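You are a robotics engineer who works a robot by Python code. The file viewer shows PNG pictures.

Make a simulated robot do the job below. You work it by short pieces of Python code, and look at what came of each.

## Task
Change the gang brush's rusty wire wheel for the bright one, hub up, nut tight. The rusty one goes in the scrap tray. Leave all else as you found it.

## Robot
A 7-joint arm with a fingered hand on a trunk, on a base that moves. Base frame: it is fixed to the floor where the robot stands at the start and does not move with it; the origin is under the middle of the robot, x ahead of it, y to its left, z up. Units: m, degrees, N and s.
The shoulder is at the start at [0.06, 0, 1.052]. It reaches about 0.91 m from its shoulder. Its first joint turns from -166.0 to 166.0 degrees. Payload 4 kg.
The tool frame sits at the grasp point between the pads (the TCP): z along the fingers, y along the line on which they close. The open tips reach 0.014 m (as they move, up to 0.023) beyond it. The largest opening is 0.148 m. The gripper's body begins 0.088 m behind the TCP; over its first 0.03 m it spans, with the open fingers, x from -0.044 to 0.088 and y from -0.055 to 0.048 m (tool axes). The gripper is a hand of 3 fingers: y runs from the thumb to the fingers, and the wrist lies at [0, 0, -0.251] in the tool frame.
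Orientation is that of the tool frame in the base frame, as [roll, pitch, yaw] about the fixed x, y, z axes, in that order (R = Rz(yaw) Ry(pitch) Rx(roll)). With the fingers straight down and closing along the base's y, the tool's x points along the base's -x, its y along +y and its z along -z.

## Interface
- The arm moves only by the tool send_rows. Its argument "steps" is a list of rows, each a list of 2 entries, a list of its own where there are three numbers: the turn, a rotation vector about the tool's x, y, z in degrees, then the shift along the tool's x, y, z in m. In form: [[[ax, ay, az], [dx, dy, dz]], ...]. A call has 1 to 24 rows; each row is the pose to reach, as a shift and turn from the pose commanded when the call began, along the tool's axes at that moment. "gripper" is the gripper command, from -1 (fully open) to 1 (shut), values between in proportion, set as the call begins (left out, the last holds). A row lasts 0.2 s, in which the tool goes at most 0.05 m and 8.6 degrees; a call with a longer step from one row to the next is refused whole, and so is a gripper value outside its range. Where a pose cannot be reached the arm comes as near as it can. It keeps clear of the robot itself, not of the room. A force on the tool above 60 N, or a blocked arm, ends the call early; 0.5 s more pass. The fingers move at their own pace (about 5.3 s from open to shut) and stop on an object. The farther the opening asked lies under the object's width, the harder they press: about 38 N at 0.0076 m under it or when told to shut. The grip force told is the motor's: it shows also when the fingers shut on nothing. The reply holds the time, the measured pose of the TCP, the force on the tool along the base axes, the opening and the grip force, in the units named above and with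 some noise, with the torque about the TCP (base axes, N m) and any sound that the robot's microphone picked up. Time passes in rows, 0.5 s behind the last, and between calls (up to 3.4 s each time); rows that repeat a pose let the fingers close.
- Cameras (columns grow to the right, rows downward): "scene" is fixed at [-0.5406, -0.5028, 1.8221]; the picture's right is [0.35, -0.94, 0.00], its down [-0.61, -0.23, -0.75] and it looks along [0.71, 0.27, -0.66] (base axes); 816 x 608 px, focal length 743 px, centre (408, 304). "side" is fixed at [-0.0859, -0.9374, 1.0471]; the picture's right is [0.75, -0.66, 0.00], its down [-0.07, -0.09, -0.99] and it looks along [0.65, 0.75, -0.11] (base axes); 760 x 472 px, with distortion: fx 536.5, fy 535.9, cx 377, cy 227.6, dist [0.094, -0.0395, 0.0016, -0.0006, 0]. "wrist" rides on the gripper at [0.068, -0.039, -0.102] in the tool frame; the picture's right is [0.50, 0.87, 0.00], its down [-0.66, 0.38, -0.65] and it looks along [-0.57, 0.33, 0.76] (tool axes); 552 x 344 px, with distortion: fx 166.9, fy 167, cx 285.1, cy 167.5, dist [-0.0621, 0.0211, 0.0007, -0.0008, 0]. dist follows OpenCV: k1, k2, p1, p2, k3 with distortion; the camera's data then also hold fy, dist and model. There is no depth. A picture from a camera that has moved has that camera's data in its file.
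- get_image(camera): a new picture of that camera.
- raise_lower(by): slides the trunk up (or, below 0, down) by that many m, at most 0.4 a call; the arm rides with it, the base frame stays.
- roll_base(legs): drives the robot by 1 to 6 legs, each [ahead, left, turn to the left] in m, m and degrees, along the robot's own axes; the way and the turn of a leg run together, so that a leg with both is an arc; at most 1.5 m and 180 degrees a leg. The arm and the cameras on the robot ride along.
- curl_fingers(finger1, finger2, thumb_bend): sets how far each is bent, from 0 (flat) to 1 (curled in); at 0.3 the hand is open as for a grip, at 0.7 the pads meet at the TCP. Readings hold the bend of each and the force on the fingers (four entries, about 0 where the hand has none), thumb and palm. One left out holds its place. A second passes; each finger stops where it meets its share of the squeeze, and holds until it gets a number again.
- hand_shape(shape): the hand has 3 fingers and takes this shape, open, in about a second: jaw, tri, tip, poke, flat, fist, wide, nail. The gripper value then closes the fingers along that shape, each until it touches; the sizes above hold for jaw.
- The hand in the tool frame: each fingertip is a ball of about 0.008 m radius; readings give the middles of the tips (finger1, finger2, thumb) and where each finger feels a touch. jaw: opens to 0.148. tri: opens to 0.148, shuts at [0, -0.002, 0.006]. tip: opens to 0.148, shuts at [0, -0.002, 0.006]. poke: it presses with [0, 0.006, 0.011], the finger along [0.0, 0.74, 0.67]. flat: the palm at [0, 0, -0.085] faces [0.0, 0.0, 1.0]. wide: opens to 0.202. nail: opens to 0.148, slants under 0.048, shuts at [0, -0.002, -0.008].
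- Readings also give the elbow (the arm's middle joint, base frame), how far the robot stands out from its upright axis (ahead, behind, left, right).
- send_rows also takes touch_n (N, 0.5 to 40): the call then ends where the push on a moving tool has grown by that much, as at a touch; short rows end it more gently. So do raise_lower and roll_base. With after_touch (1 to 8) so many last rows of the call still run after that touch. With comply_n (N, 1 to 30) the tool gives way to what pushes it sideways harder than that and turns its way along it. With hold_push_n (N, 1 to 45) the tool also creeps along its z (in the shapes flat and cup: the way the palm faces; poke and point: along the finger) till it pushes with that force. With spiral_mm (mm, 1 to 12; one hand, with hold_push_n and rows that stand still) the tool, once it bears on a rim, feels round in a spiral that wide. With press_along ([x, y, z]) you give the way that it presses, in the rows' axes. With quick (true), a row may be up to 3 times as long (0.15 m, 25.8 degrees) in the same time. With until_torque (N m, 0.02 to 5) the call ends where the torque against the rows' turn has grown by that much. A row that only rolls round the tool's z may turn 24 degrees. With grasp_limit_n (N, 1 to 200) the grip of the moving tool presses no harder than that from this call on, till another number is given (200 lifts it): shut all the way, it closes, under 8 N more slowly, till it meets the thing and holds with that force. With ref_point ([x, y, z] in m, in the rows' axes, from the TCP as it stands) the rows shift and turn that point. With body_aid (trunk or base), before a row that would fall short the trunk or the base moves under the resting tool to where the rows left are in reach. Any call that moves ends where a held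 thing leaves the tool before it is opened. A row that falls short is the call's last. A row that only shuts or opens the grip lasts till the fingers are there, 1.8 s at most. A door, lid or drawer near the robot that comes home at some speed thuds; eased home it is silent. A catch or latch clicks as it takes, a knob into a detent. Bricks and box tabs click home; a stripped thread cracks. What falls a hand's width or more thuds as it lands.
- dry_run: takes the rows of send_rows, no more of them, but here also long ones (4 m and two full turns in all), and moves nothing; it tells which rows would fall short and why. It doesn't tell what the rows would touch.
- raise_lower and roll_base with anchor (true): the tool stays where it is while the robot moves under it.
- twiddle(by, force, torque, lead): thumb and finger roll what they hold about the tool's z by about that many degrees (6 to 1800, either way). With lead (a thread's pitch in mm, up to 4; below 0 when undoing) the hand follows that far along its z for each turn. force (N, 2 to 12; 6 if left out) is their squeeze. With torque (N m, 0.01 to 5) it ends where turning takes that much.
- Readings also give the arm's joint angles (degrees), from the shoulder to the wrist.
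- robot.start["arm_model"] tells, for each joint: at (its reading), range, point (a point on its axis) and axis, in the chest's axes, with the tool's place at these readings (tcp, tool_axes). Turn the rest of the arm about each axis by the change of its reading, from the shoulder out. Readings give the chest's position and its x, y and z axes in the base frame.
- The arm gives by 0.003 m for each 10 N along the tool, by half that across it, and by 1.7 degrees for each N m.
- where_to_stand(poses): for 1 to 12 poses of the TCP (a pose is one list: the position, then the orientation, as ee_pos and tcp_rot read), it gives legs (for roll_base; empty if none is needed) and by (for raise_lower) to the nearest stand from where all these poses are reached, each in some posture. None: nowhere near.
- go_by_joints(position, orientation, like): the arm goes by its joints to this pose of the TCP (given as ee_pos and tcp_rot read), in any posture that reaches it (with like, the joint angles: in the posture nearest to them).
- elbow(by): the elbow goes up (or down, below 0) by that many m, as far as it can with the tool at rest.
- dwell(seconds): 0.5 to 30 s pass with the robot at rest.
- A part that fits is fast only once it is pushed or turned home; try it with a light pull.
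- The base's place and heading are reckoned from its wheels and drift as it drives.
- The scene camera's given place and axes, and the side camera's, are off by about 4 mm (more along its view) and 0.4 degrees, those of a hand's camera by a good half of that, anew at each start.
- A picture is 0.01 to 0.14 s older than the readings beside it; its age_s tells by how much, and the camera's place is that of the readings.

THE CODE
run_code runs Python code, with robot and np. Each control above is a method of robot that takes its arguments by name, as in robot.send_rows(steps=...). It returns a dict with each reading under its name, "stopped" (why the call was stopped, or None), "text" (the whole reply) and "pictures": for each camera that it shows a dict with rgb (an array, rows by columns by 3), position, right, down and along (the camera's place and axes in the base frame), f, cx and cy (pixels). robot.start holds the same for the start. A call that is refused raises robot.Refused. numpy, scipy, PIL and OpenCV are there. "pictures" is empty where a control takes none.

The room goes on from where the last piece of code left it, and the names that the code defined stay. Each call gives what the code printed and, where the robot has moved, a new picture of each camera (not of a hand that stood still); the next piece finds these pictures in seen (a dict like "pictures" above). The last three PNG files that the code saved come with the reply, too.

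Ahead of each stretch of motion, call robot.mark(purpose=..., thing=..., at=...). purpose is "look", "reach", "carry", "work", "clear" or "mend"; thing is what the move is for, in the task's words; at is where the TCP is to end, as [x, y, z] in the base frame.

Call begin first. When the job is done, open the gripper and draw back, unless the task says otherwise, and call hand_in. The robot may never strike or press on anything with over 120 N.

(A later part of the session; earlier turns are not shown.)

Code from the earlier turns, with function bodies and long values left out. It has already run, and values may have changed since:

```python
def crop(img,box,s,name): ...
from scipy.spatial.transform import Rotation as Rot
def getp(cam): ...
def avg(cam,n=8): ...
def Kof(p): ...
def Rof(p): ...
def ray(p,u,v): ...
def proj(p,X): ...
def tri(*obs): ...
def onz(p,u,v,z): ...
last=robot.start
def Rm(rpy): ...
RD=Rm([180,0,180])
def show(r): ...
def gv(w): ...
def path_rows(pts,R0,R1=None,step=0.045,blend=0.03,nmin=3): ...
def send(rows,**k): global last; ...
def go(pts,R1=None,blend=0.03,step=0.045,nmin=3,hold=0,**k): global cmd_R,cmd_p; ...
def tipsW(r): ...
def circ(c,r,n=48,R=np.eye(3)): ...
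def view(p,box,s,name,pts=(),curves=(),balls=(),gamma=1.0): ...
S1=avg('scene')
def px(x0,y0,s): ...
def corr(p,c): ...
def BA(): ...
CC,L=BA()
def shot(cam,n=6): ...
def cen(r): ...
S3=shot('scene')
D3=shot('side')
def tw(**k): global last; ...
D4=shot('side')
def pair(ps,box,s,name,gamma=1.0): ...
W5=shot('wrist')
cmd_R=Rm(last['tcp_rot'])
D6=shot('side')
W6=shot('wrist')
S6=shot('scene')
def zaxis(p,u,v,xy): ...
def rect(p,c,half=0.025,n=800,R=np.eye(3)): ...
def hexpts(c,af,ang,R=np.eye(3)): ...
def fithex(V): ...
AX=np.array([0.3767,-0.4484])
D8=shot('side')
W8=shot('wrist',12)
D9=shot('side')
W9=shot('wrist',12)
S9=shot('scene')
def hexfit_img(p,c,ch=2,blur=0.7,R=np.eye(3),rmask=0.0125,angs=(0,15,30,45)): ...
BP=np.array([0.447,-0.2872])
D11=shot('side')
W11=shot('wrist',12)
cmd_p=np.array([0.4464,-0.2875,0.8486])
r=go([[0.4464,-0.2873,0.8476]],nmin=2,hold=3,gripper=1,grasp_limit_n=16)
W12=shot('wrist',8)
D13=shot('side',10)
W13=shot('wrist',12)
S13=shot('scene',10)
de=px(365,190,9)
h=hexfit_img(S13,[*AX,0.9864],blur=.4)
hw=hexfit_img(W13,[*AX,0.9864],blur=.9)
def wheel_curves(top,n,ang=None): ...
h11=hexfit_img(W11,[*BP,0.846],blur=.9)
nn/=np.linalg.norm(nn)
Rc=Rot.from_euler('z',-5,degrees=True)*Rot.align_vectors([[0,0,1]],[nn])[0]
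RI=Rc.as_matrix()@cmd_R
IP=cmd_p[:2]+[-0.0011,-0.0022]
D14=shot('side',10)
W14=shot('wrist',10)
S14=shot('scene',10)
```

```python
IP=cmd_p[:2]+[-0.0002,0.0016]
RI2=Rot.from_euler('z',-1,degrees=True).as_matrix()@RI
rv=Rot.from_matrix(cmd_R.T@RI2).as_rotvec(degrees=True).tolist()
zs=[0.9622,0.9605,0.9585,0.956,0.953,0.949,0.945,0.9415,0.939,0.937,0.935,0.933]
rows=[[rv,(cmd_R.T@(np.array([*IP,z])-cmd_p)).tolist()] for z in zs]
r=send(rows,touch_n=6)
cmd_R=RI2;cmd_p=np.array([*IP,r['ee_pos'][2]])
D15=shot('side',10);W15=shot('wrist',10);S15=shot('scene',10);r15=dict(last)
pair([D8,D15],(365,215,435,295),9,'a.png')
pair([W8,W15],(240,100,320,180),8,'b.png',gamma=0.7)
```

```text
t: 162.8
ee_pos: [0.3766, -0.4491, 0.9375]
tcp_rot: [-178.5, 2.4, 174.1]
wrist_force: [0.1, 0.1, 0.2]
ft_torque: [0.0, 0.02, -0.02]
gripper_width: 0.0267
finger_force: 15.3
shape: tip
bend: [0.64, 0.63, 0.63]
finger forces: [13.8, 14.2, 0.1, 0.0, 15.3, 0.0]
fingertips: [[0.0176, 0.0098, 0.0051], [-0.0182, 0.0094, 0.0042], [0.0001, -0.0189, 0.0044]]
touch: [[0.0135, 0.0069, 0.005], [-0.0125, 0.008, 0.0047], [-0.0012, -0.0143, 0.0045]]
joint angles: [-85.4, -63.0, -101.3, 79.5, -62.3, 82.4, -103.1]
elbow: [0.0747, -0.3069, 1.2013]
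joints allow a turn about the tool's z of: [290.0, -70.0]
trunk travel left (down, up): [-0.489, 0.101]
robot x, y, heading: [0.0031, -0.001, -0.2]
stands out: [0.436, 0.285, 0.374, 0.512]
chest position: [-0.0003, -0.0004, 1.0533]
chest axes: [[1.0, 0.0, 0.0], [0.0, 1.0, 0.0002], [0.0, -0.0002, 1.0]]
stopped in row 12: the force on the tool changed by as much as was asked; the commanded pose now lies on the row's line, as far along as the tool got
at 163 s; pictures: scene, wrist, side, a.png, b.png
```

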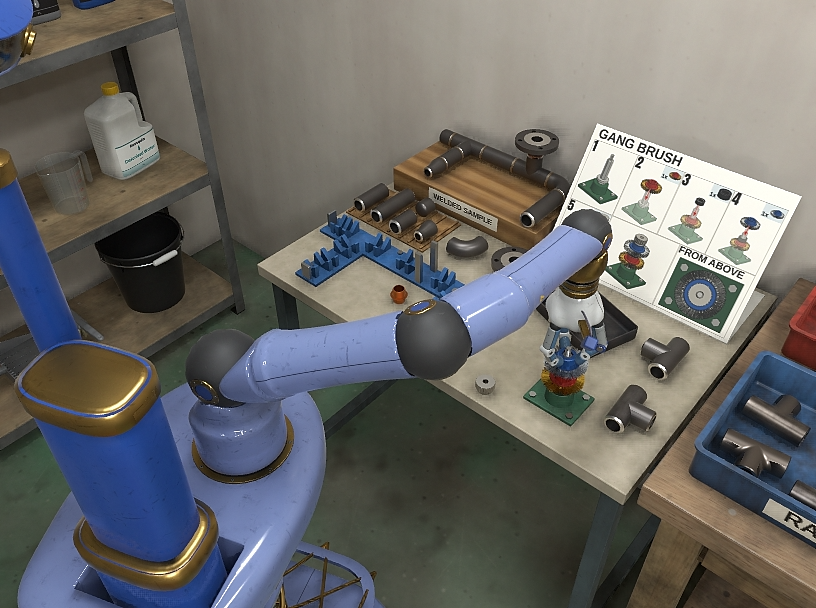

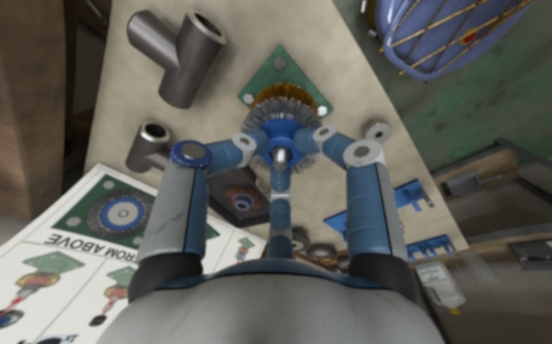

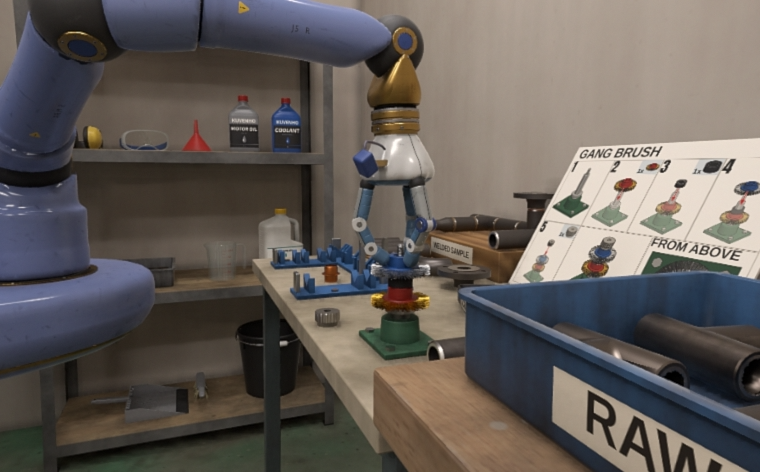

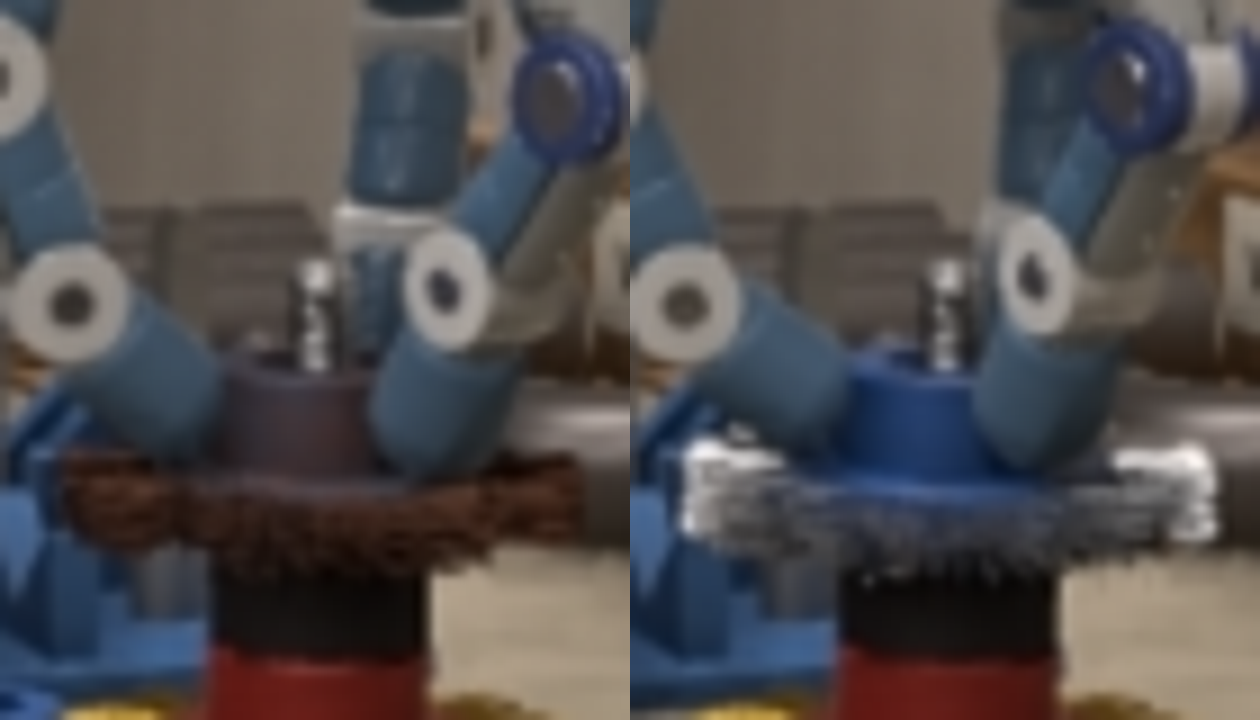

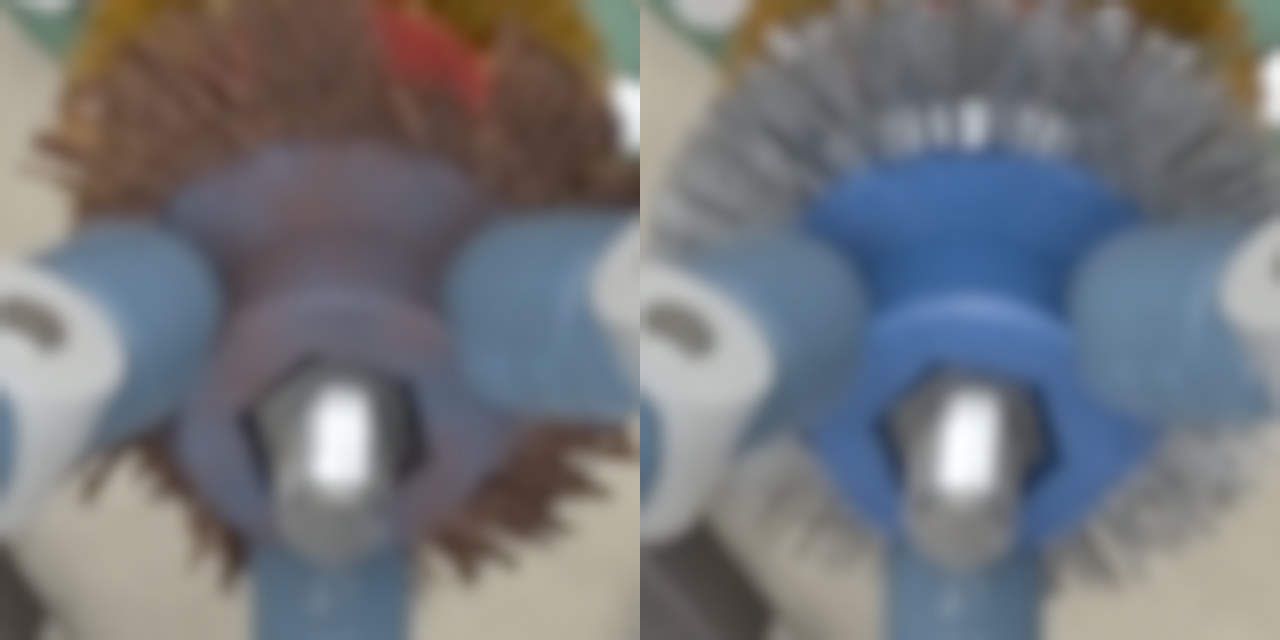

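```python
def darkc(p,u,v,r=4):
    a=np.asarray(p['rgb']).mean(2)
    for i in range(3):
        Y,X=np.mgrid[:a.shape[0],:a.shape[1]];m=np.hypot(X-u,(Y-v)*1.3)<r
        th=(np.percentile(a[m],85)+a[m].min())/2;w=np.clip((th-a)/(0.3*(th-a[m].min()))+0.5,0,1)*m;u,v=(w*X).sum()/w.sum(),(w*Y).sum()/w.sum()
    return u,v
uv=darkc(S15,484.5,382,5);Nn=tri((S15,*uv),(D11,*px(310,250,10)(175,606)));print(uv,Nn)
NG=Nn[0][:2]
assert np.linalg.norm(NG-[0.357,-0.318])<0.005
cmd_p=np.array([0.3763,-0.4490,0.9373]);cmd_R=Rm([-178.6,2.2,174.1])
robot.mark(purpose='clear',thing='bright wire wheel',at=cmd_p.tolist())
send([[[0,0,0],[0,0,0]]],gripper=gv(0.048))
robot.mark(purpose='reach',thing='nut',at=[*NG,0.8375])
go([[*cmd_p[:2],0.995],[*NG,0.995],[*NG,0.8385]],RD,blend=[0.028,0.055],step=0.035)
D16=shot('side');W16=shot('wrist');r16=dict(last)
print('held px',darkc(W5,280,158,9),darkc(W6,280,158,9),'now',darkc(W16,280,157,9))
pair([W6,W16],(240,100,320,190),8,'a.png');pair([D6,D16],(290,270,370,340),8,'b.png')
```

```text
(np.float64(484.99999999999994), np.float64(381.022379066965)) (array([ 0.3572, -0.3181,  0.8404]), [0.0001339025562511105, 0.0001339025562514023])
t: 164.4
ee_pos: [0.3754, -0.4487, 0.9378]
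tcp_rot: [-178.5, 2.4, 174.1]
wrist_force: [0.1, -0.7, 0.8]
mean force: [0.25, -0.6, 0.94]
ft_torque: [0.01, 0.06, -0.03]
gripper_width: 0.0481
finger_force: 0.2
shape: tip
bend: [0.57, 0.57, 0.57]
finger forces: [1.6, 0.1, 0.0, 0.1, 0.1, 0.0]
fingertips: [[0.0278, 0.016, 0.0069], [-0.0277, 0.0157, 0.0062], [-0.0001, -0.033, 0.0058]]
touch: [[0.0271, 0.0147, 0.0149], -, -]
joint angles: [-85.3, -63.0, -101.2, 79.7, -62.3, 82.4, -103.0]
elbow: [0.0704, -0.3053, 1.1983]
joints allow a turn about the tool's z of: [290.0, -70.0]
trunk travel left (down, up): [-0.489, 0.101]
robot x, y, heading: [0.0031, -0.001, -0.2]
stands out: [0.442, 0.285, 0.374, 0.519]
chest position: [-0.0003, -0.0003, 1.0534]
chest axes: [[1.0, 0.0, 0.0], [0.0, 1.0, 0.0001], [0.0, -0.0001, 1.0]]
t: 167.7
ee_pos: [0.358, -0.3178, 0.8389]
tcp_rot: [179.8, 0.0, 179.7]
wrist_force: [1.3, -0.6, -1.1]
ft_torque: [-0.01, 0.0, -0.02]
gripper_width: 0.0485
finger_force: 0.1
shape: tip
bend: [0.57, 0.57, 0.57]
finger forces: [0.0, 0.0, 0.0, 0.0, 0.0, 0.1]
fingertips: [[0.0278, 0.016, 0.0069], [-0.0277, 0.0157, 0.0062], [-0.0001, -0.033, 0.0058]]
joint angles: [-81.8, -62.3, -105.5, 110.4, -67.3, 67.5, -85.9]
elbow: [0.0527, -0.3072, 1.2014]
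joints allow a turn about the tool's z of: [280.0, -90.0]
trunk travel left (down, up): [-0.489, 0.101]
robot x, y, heading: [0.0031, -0.001, -0.2]
stands out: [0.422, 0.285, 0.374, 0.394]
chest position: [-0.0002, -0.0003, 1.0534]
chest axes: [[1.0, 0.0, -0.0001], [0.0, 1.0, 0.0001], [0.0001, -0.0001, 1.0]]
held px (np.float64(279.91758039549495), np.float64(157.98612621116476)) (np.float64(279.6832449863209), np.float64(158.15899434534475)) now (np.float64(279.59641792533154), np.float64(155.4919663436547))
at 168 s; pictures: scene, wrist, side, a.png, b.png
```

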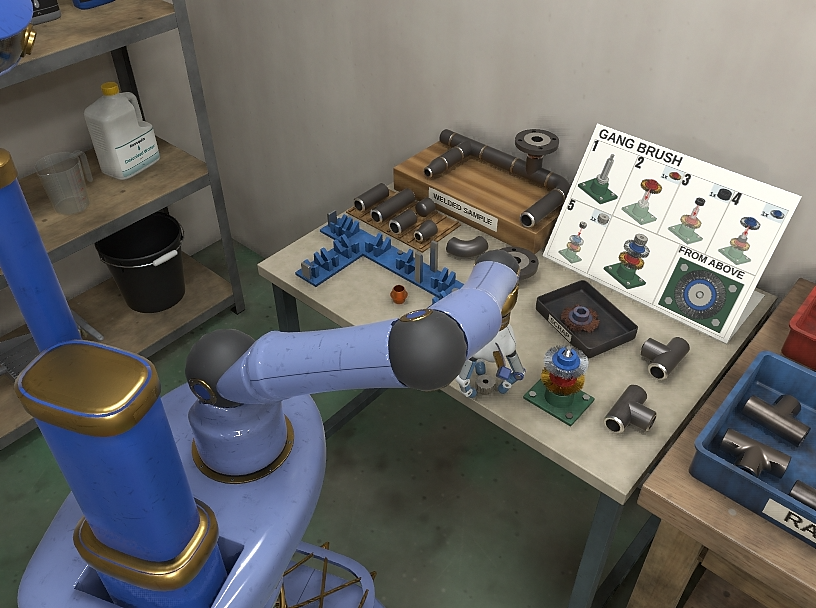

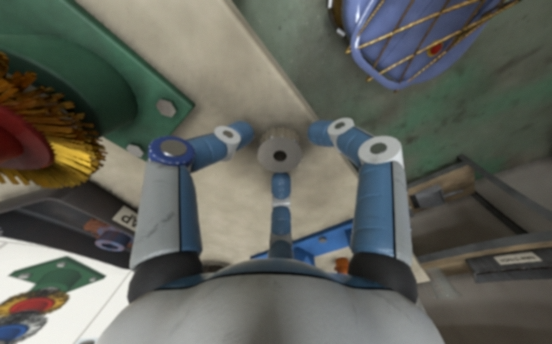

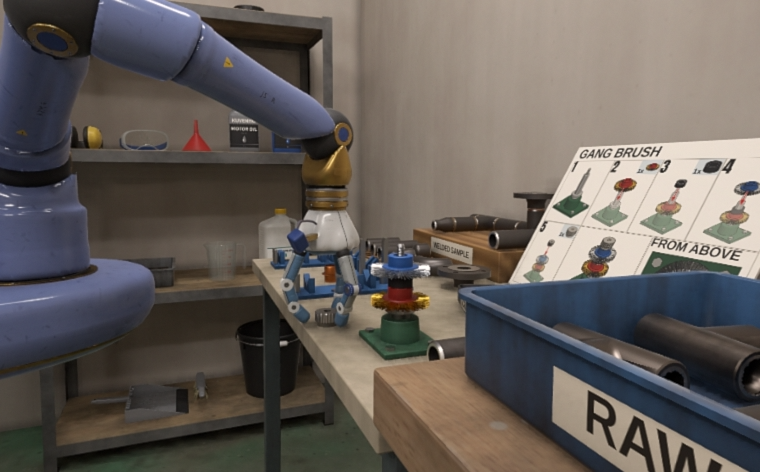

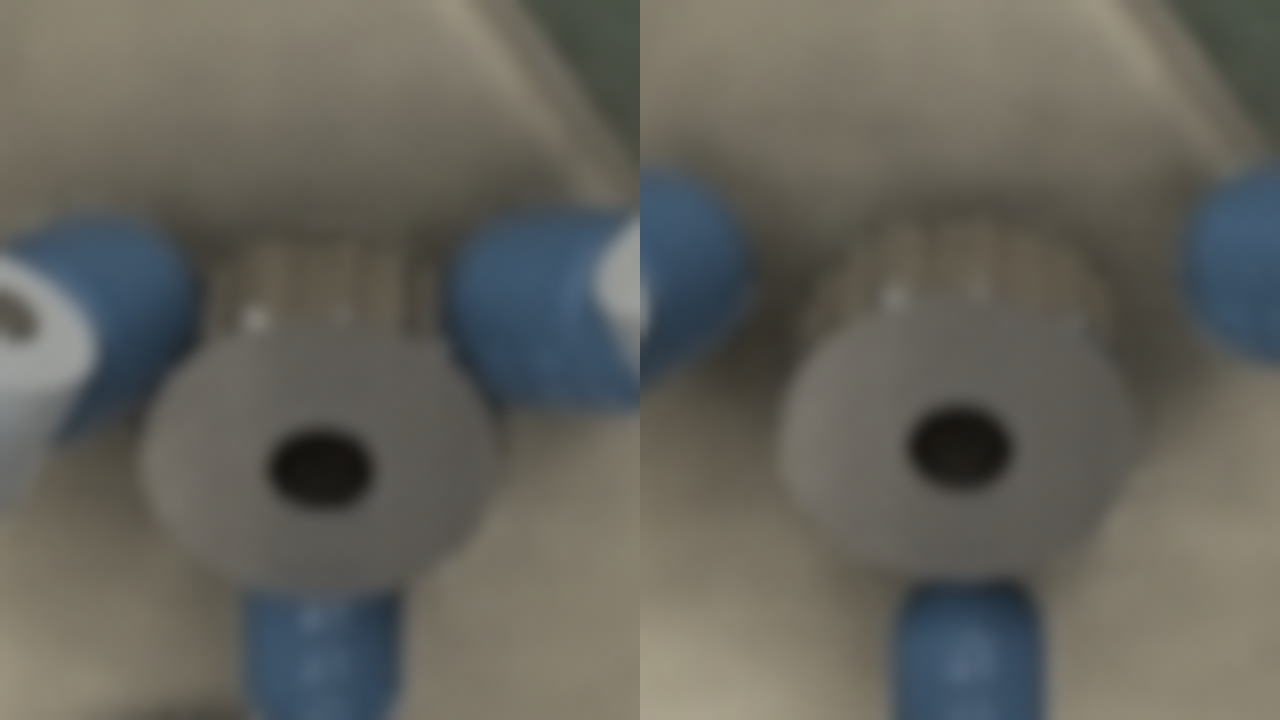

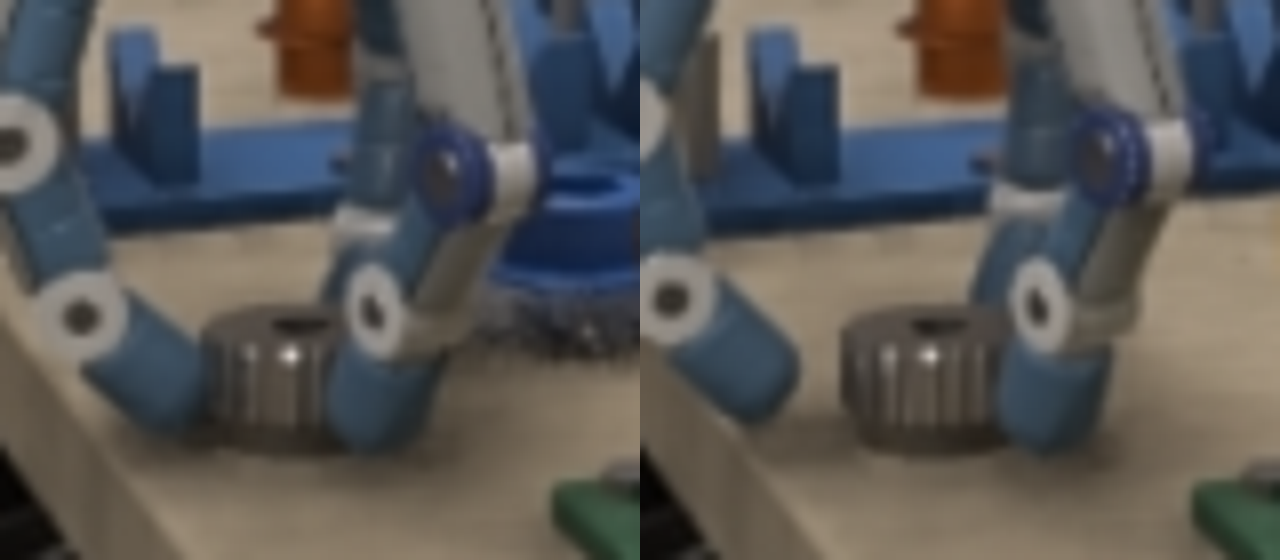

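```python
cmd_p=np.array([0.3577,-0.3179,0.8387])
r=go([[0.3572,-0.3182,0.8381]],nmin=2,hold=3,gripper=1,grasp_limit_n=10);print(cen(r))
assert 0.027<r['gripper_width']<0.037 and r['finger_force']>4
W17=shot('wrist');print(darkc(W17,280,157,9))
robot.mark(purpose='carry',thing='nut',at=[*AX,0.962])
AX=np.array([0.3765,-0.4488])
go([[*cmd_p[:2],1.01],[*AX,1.01],[*AX,0.9755]],RD,blend=[0.065,0.03],step=0.035)
D18=shot('side',10);W18=shot('wrist',10);S18=shot('scene',10);r18=dict(last)
print(darkc(W18,280,157,9))
pair([D3,D18],(365,200,435,280),9,'a.png');pair([W17,W18],(240,80,320,190),8,'b.png');pair([S3,S18],(540,305,605,385),10,'c.png')
```

```text
t: 169.8
ee_pos: [0.3572, -0.3175, 0.8392]
tcp_rot: [179.9, 0.0, 179.7]
wrist_force: [0.8, -0.5, 0.6]
mean force: [-0.07, -0.14, 0.0]
ft_torque: [-0.02, -0.03, 0.01]
gripper_width: 0.0306
finger_force: 9.5
shape: tip
bend: [0.62, 0.62, 0.62]
finger forces: [8.2, 8.7, 0.1, 0.1, 9.0, 0.0]
fingertips: [[0.02, 0.0114, 0.0051], [-0.02, 0.0113, 0.0058], [0.0002, -0.0217, 0.006]]
touch: [[0.0159, 0.009, 0.0046], [-0.0149, 0.0094, 0.0058], [0.0004, -0.0174, 0.0061]]
joint angles: [-81.8, -62.4, -105.6, 110.4, -67.5, 67.4, -86.0]
elbow: [0.0527, -0.3035, 1.2022]
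joints allow a turn about the tool's z of: [280.0, -90.0]
trunk travel left (down, up): [-0.489, 0.101]
robot x, y, heading: [0.0031, -0.001, -0.2]
stands out: [0.417, 0.285, 0.374, 0.394]
chest position: [-0.0003, -0.0003, 1.0534]
chest axes: [[1.0, 0.0, 0.0], [0.0, 1.0, 0.0001], [0.0, -0.0001, 1.0]]
(array([0.    , 0.0009]), np.float64(0.02257669745033366))
(np.float64(281.36756780463014), np.float64(156.82159795258633))
t: 172.9
ee_pos: [0.3766, -0.4491, 0.9756]
tcp_rot: [179.9, 0.0, 179.7]
wrist_force: [0.7, 0.2, -1.5]
ft_torque: [0.0, 0.03, -0.02]
gripper_width: 0.0298
finger_force: 10.2
shape: tip
bend: [0.62, 0.62, 0.62]
finger forces: [7.8, 9.0, 0.0, 0.1, 9.6, 0.1]
fingertips: [[0.02, 0.0114, 0.0051], [-0.0198, 0.0115, 0.006], [0.0002, -0.0217, 0.006]]
touch: [[0.0158, 0.0092, 0.0052], [-0.0142, 0.0087, 0.0057], [0.0, -0.0166, 0.0059]]
joint angles: [-88.4, -61.4, -100.0, 72.3, -59.7, 90.0, -111.5]
elbow: [0.0892, -0.2983, 1.21]
joints allow a turn about the tool's z of: [300.0, -60.0]
trunk travel left (down, up): [-0.489, 0.101]
robot x, y, heading: [0.0031, -0.001, -0.2]
stands out: [0.436, 0.285, 0.374, 0.514]
chest position: [-0.0002, -0.0003, 1.0536]
chest axes: [[1.0, 0.0, -0.0001], [0.0, 1.0, 0.0001], [0.0001, -0.0001, 1.0]]
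(np.float64(280.97880034538235), np.float64(156.9694004764781))
at 173 s; pictures: scene, wrist, side, a.png, b.png, c.png
```

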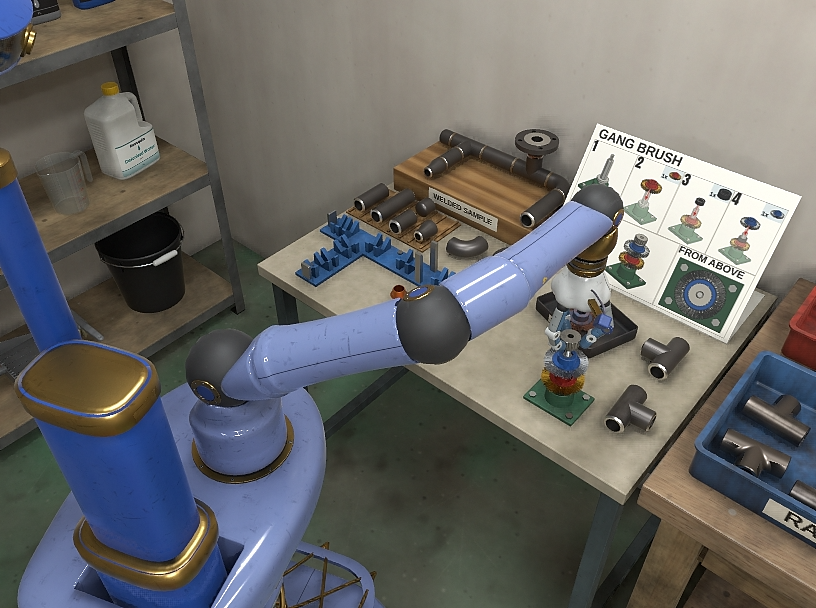

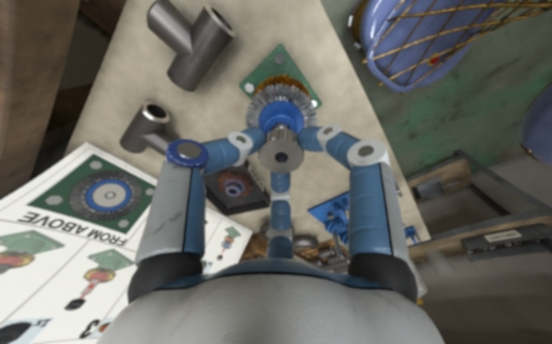

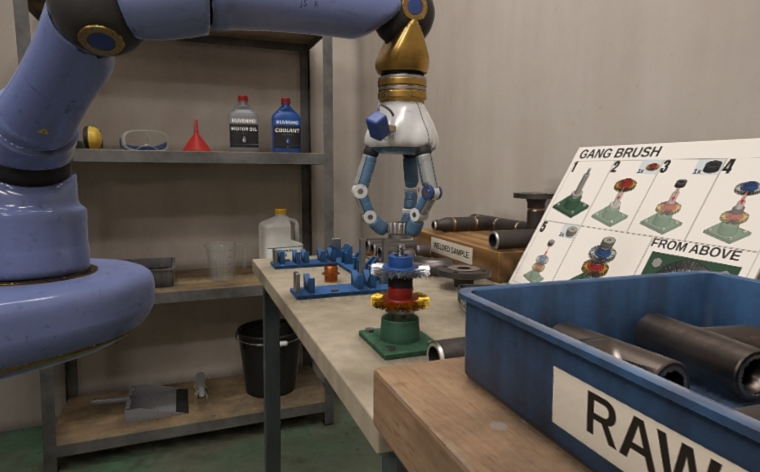

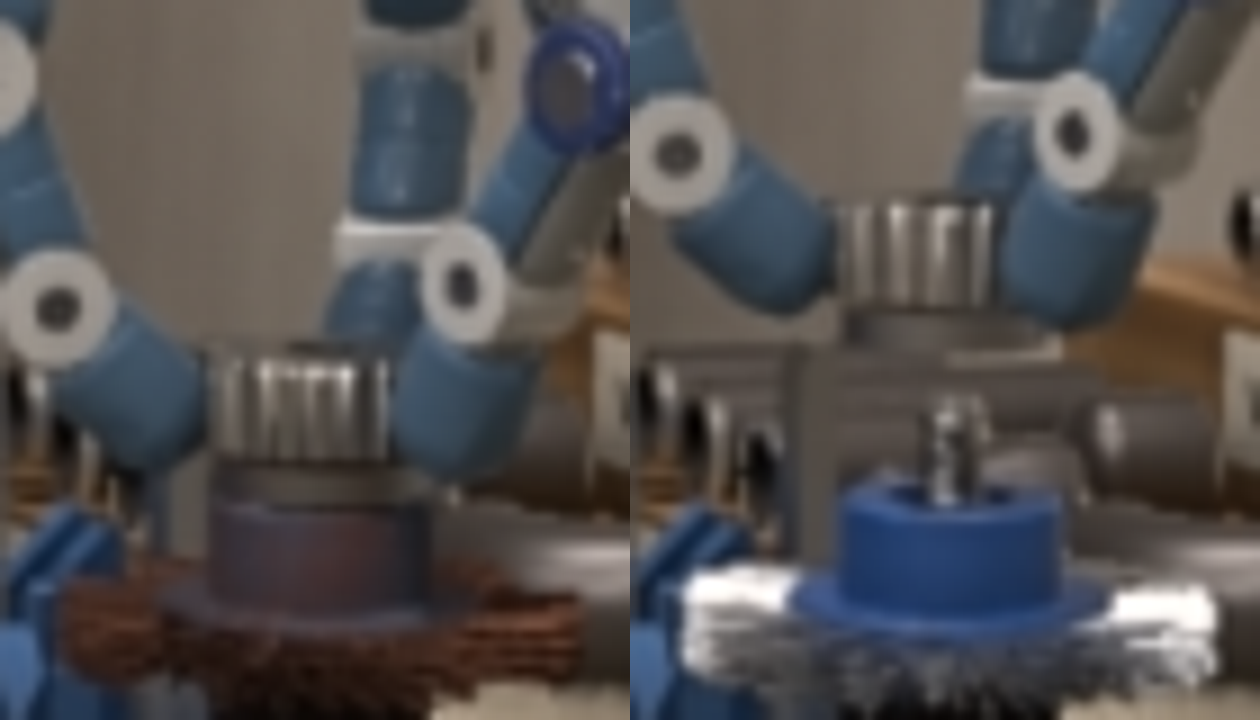

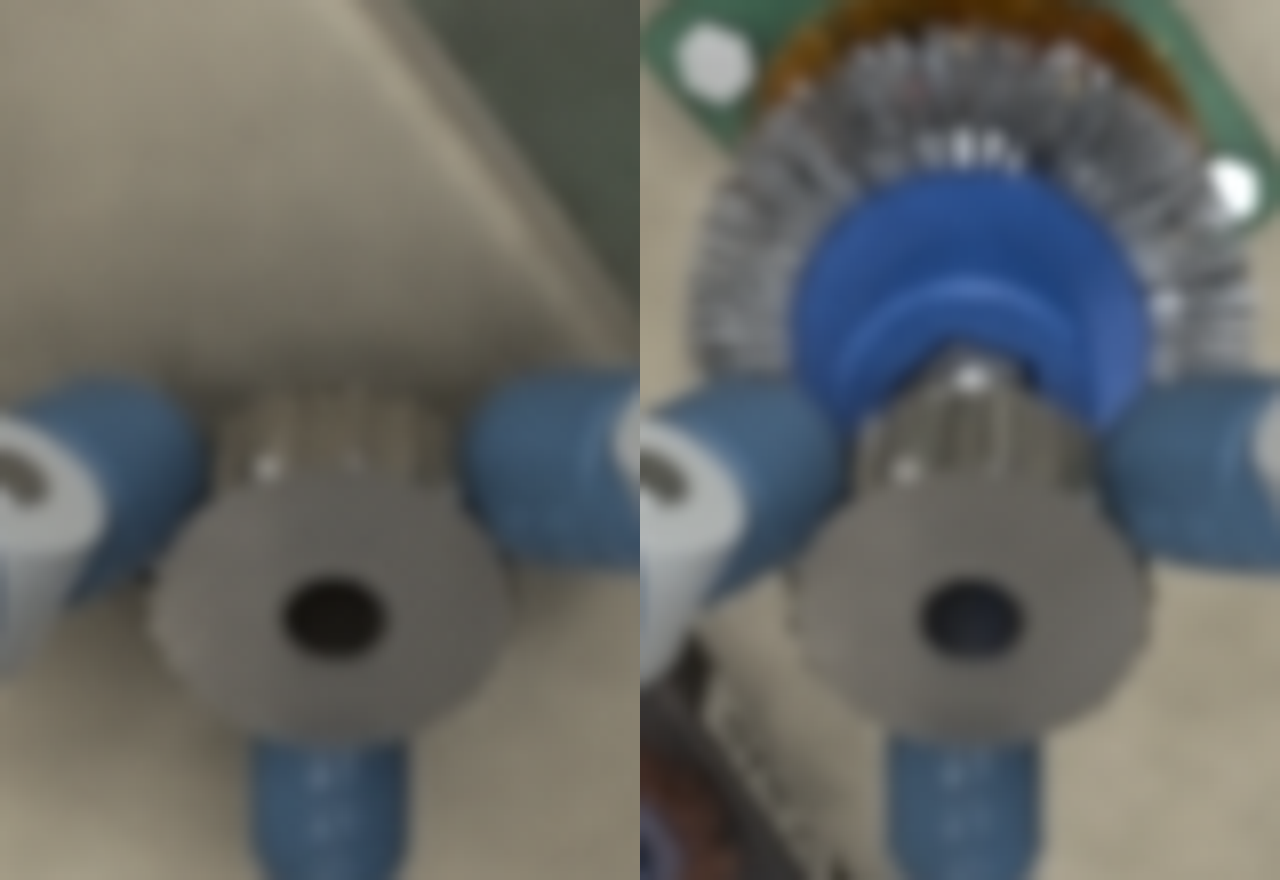

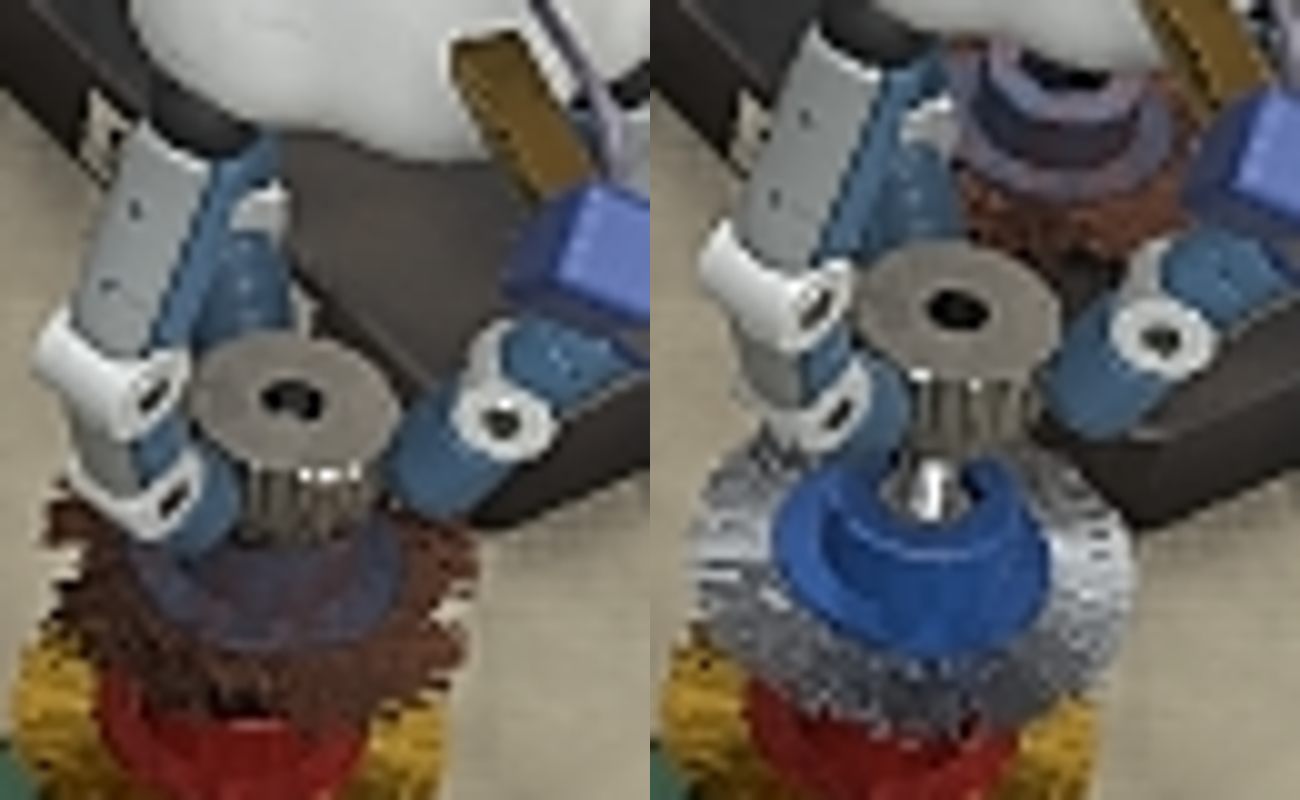

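```python
sc=px(540,305,10);df=px(365,200,9)
near=AX-0.0175*np.array([0.687,0.727])
dz=zaxis(D18,*df(320,309),near)[2]-zaxis(D3,*df(320,461),near)[2];print(dz)
a=onz(S3,*sc(294,402),0.9565);b=onz(S18,*sc(307.5,310),0.9565+dz);print(a,b,b-a)
print(zaxis(D18,*df(318,330),AX)-zaxis(D18,*df(319,420),AX))
view(D18,(380,215,420,260),22,'a.png',curves=[circ([0.3769,-0.4484,0.9565+dz],0.0175),circ([0.3769,-0.4484,0.9362+dz],0.015),circ([0.3769,-0.4484,0.9362],0.0158),circ([0.3769,-0.4484,0.9508],0.0045)])
view(S18,(550,320,590,365),22,'b.png',curves=[circ([*a[:2],0.9565+dz],0.0175),circ([*a[:2],0.9565+dz],0.005)])
view(S3,(550,320,590,365),22,'c.png',curves=[circ([*a[:2],0.9565],0.0175),circ([*a[:2],0.9565],0.005)])
```

```text
0.021009582395471904
[ 0.377  -0.4477  0.9565] [ 0.3767 -0.447   0.9775] [-0.0003  0.0007  0.021 ]
[-0.0002  0.0002  0.0128]
at 173 s; pictures: a.png, b.png, c.png
```

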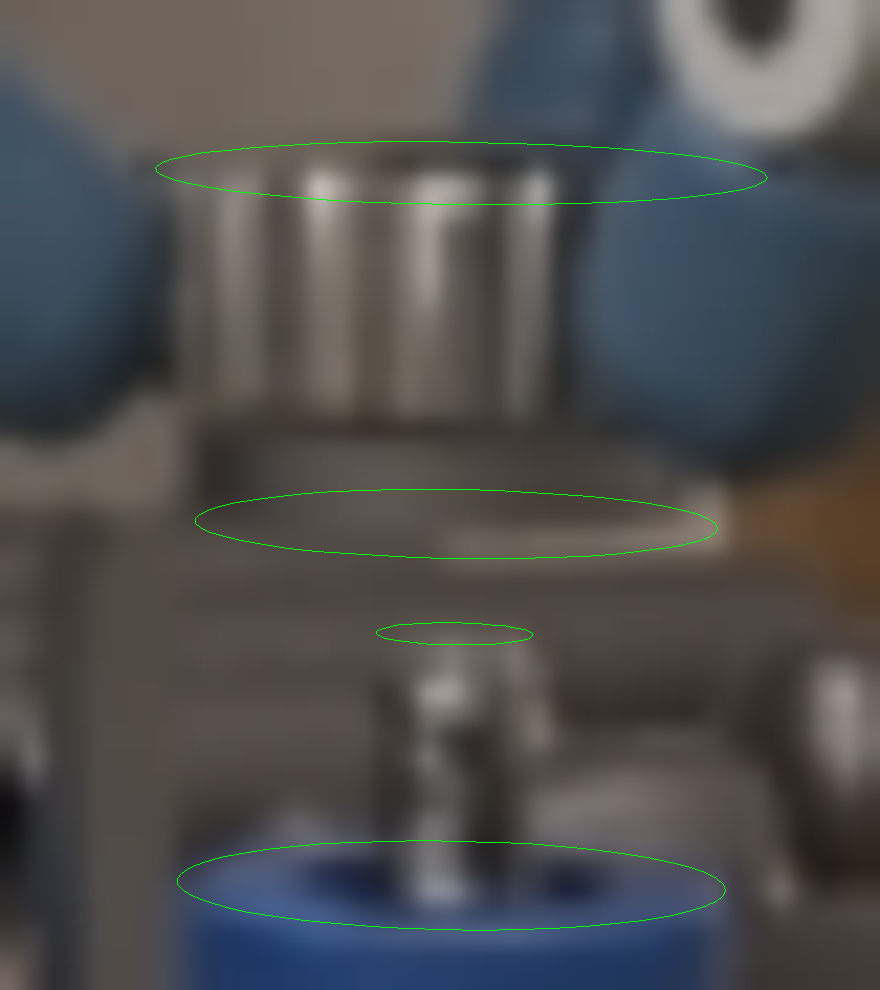

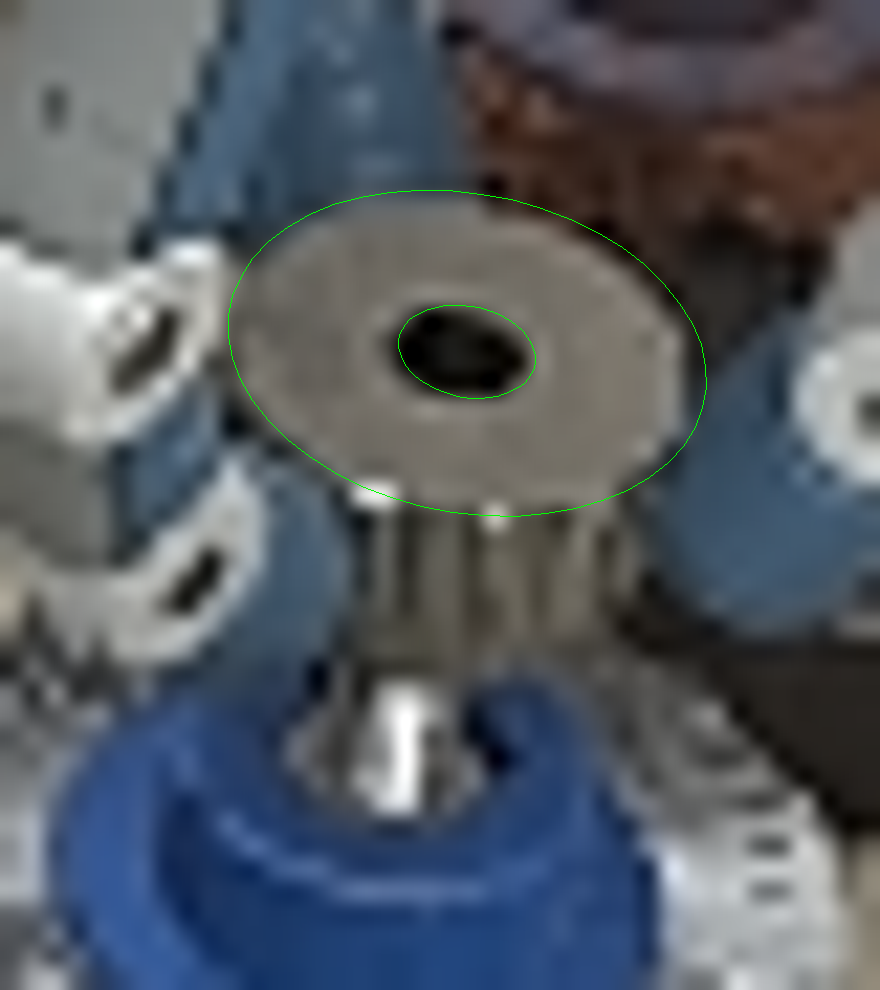

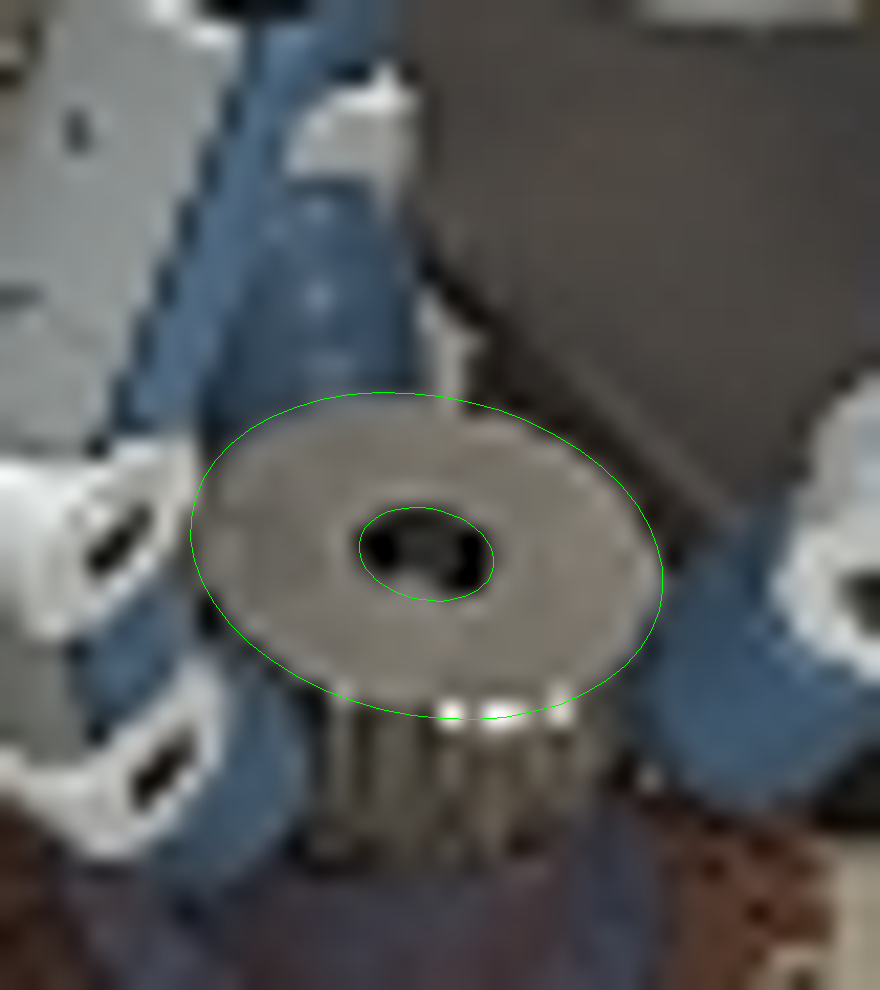

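```python
IP=cmd_p[:2]+[0.0002,-0.0004]
zs=[0.974,0.972,0.970,0.968,0.966,0.964,0.9625,0.961,0.9595,0.958,0.9565]
rows=[[[0,0,0],(cmd_R.T@(np.array([*IP,z])-cmd_p)).tolist()] for z in zs]
r=send(rows,touch_n=4)
cmd_p=np.array([*IP,r['ee_pos'][2]])
D19=shot('side',10);W19=shot('wrist',10);S19=shot('scene',10);r19=dict(last)
print(darkc(W19,280,157,9))
pair([D4,D19],(365,200,435,280),9,'a.png');pair([W18,W19],(240,80,320,190),8,'b.png')
```

```text
t: 175.6
ee_pos: [0.3773, -0.4479, 0.9605]
tcp_rot: [179.9, 0.1, 179.7]
wrist_force: [1.4, 0.7, -0.6]
ft_torque: [-0.02, -0.07, -0.05]
gripper_width: 0.0299
finger_force: 10.1
shape: tip
bend: [0.62, 0.62, 0.62]
finger forces: [8.6, 9.6, 0.0, 0.0, 10.0, 0.0]
fingertips: [[0.02, 0.0114, 0.0051], [-0.0198, 0.0115, 0.006], [0.0002, -0.0217, 0.006]]
touch: [[0.0152, 0.0089, 0.0047], [-0.0161, 0.0078, 0.0063], [0.0006, -0.0173, 0.007]]
joint angles: [-88.2, -62.5, -100.7, 73.7, -60.6, 88.3, -110.9]
elbow: [0.0887, -0.3043, 1.2032]
joints allow a turn about the tool's z of: [300.0, -60.0]
trunk travel left (down, up): [-0.489, 0.101]
robot x, y, heading: [0.0031, -0.001, -0.2]
stands out: [0.437, 0.285, 0.374, 0.514]
chest position: [-0.0002, -0.0003, 1.0535]
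chest axes: [[1.0, 0.0, -0.0001], [0.0, 1.0, 0.0001], [0.0001, -0.0001, 1.0]]
stopped in row 11: the force on the tool changed by as much as was asked; the commanded pose now lies on the row's line, as far along as the tool got
(np.float64(281.42448860100296), np.float64(156.67088960464187))
at 176 s; pictures: scene, wrist, side, a.png, b.png
```

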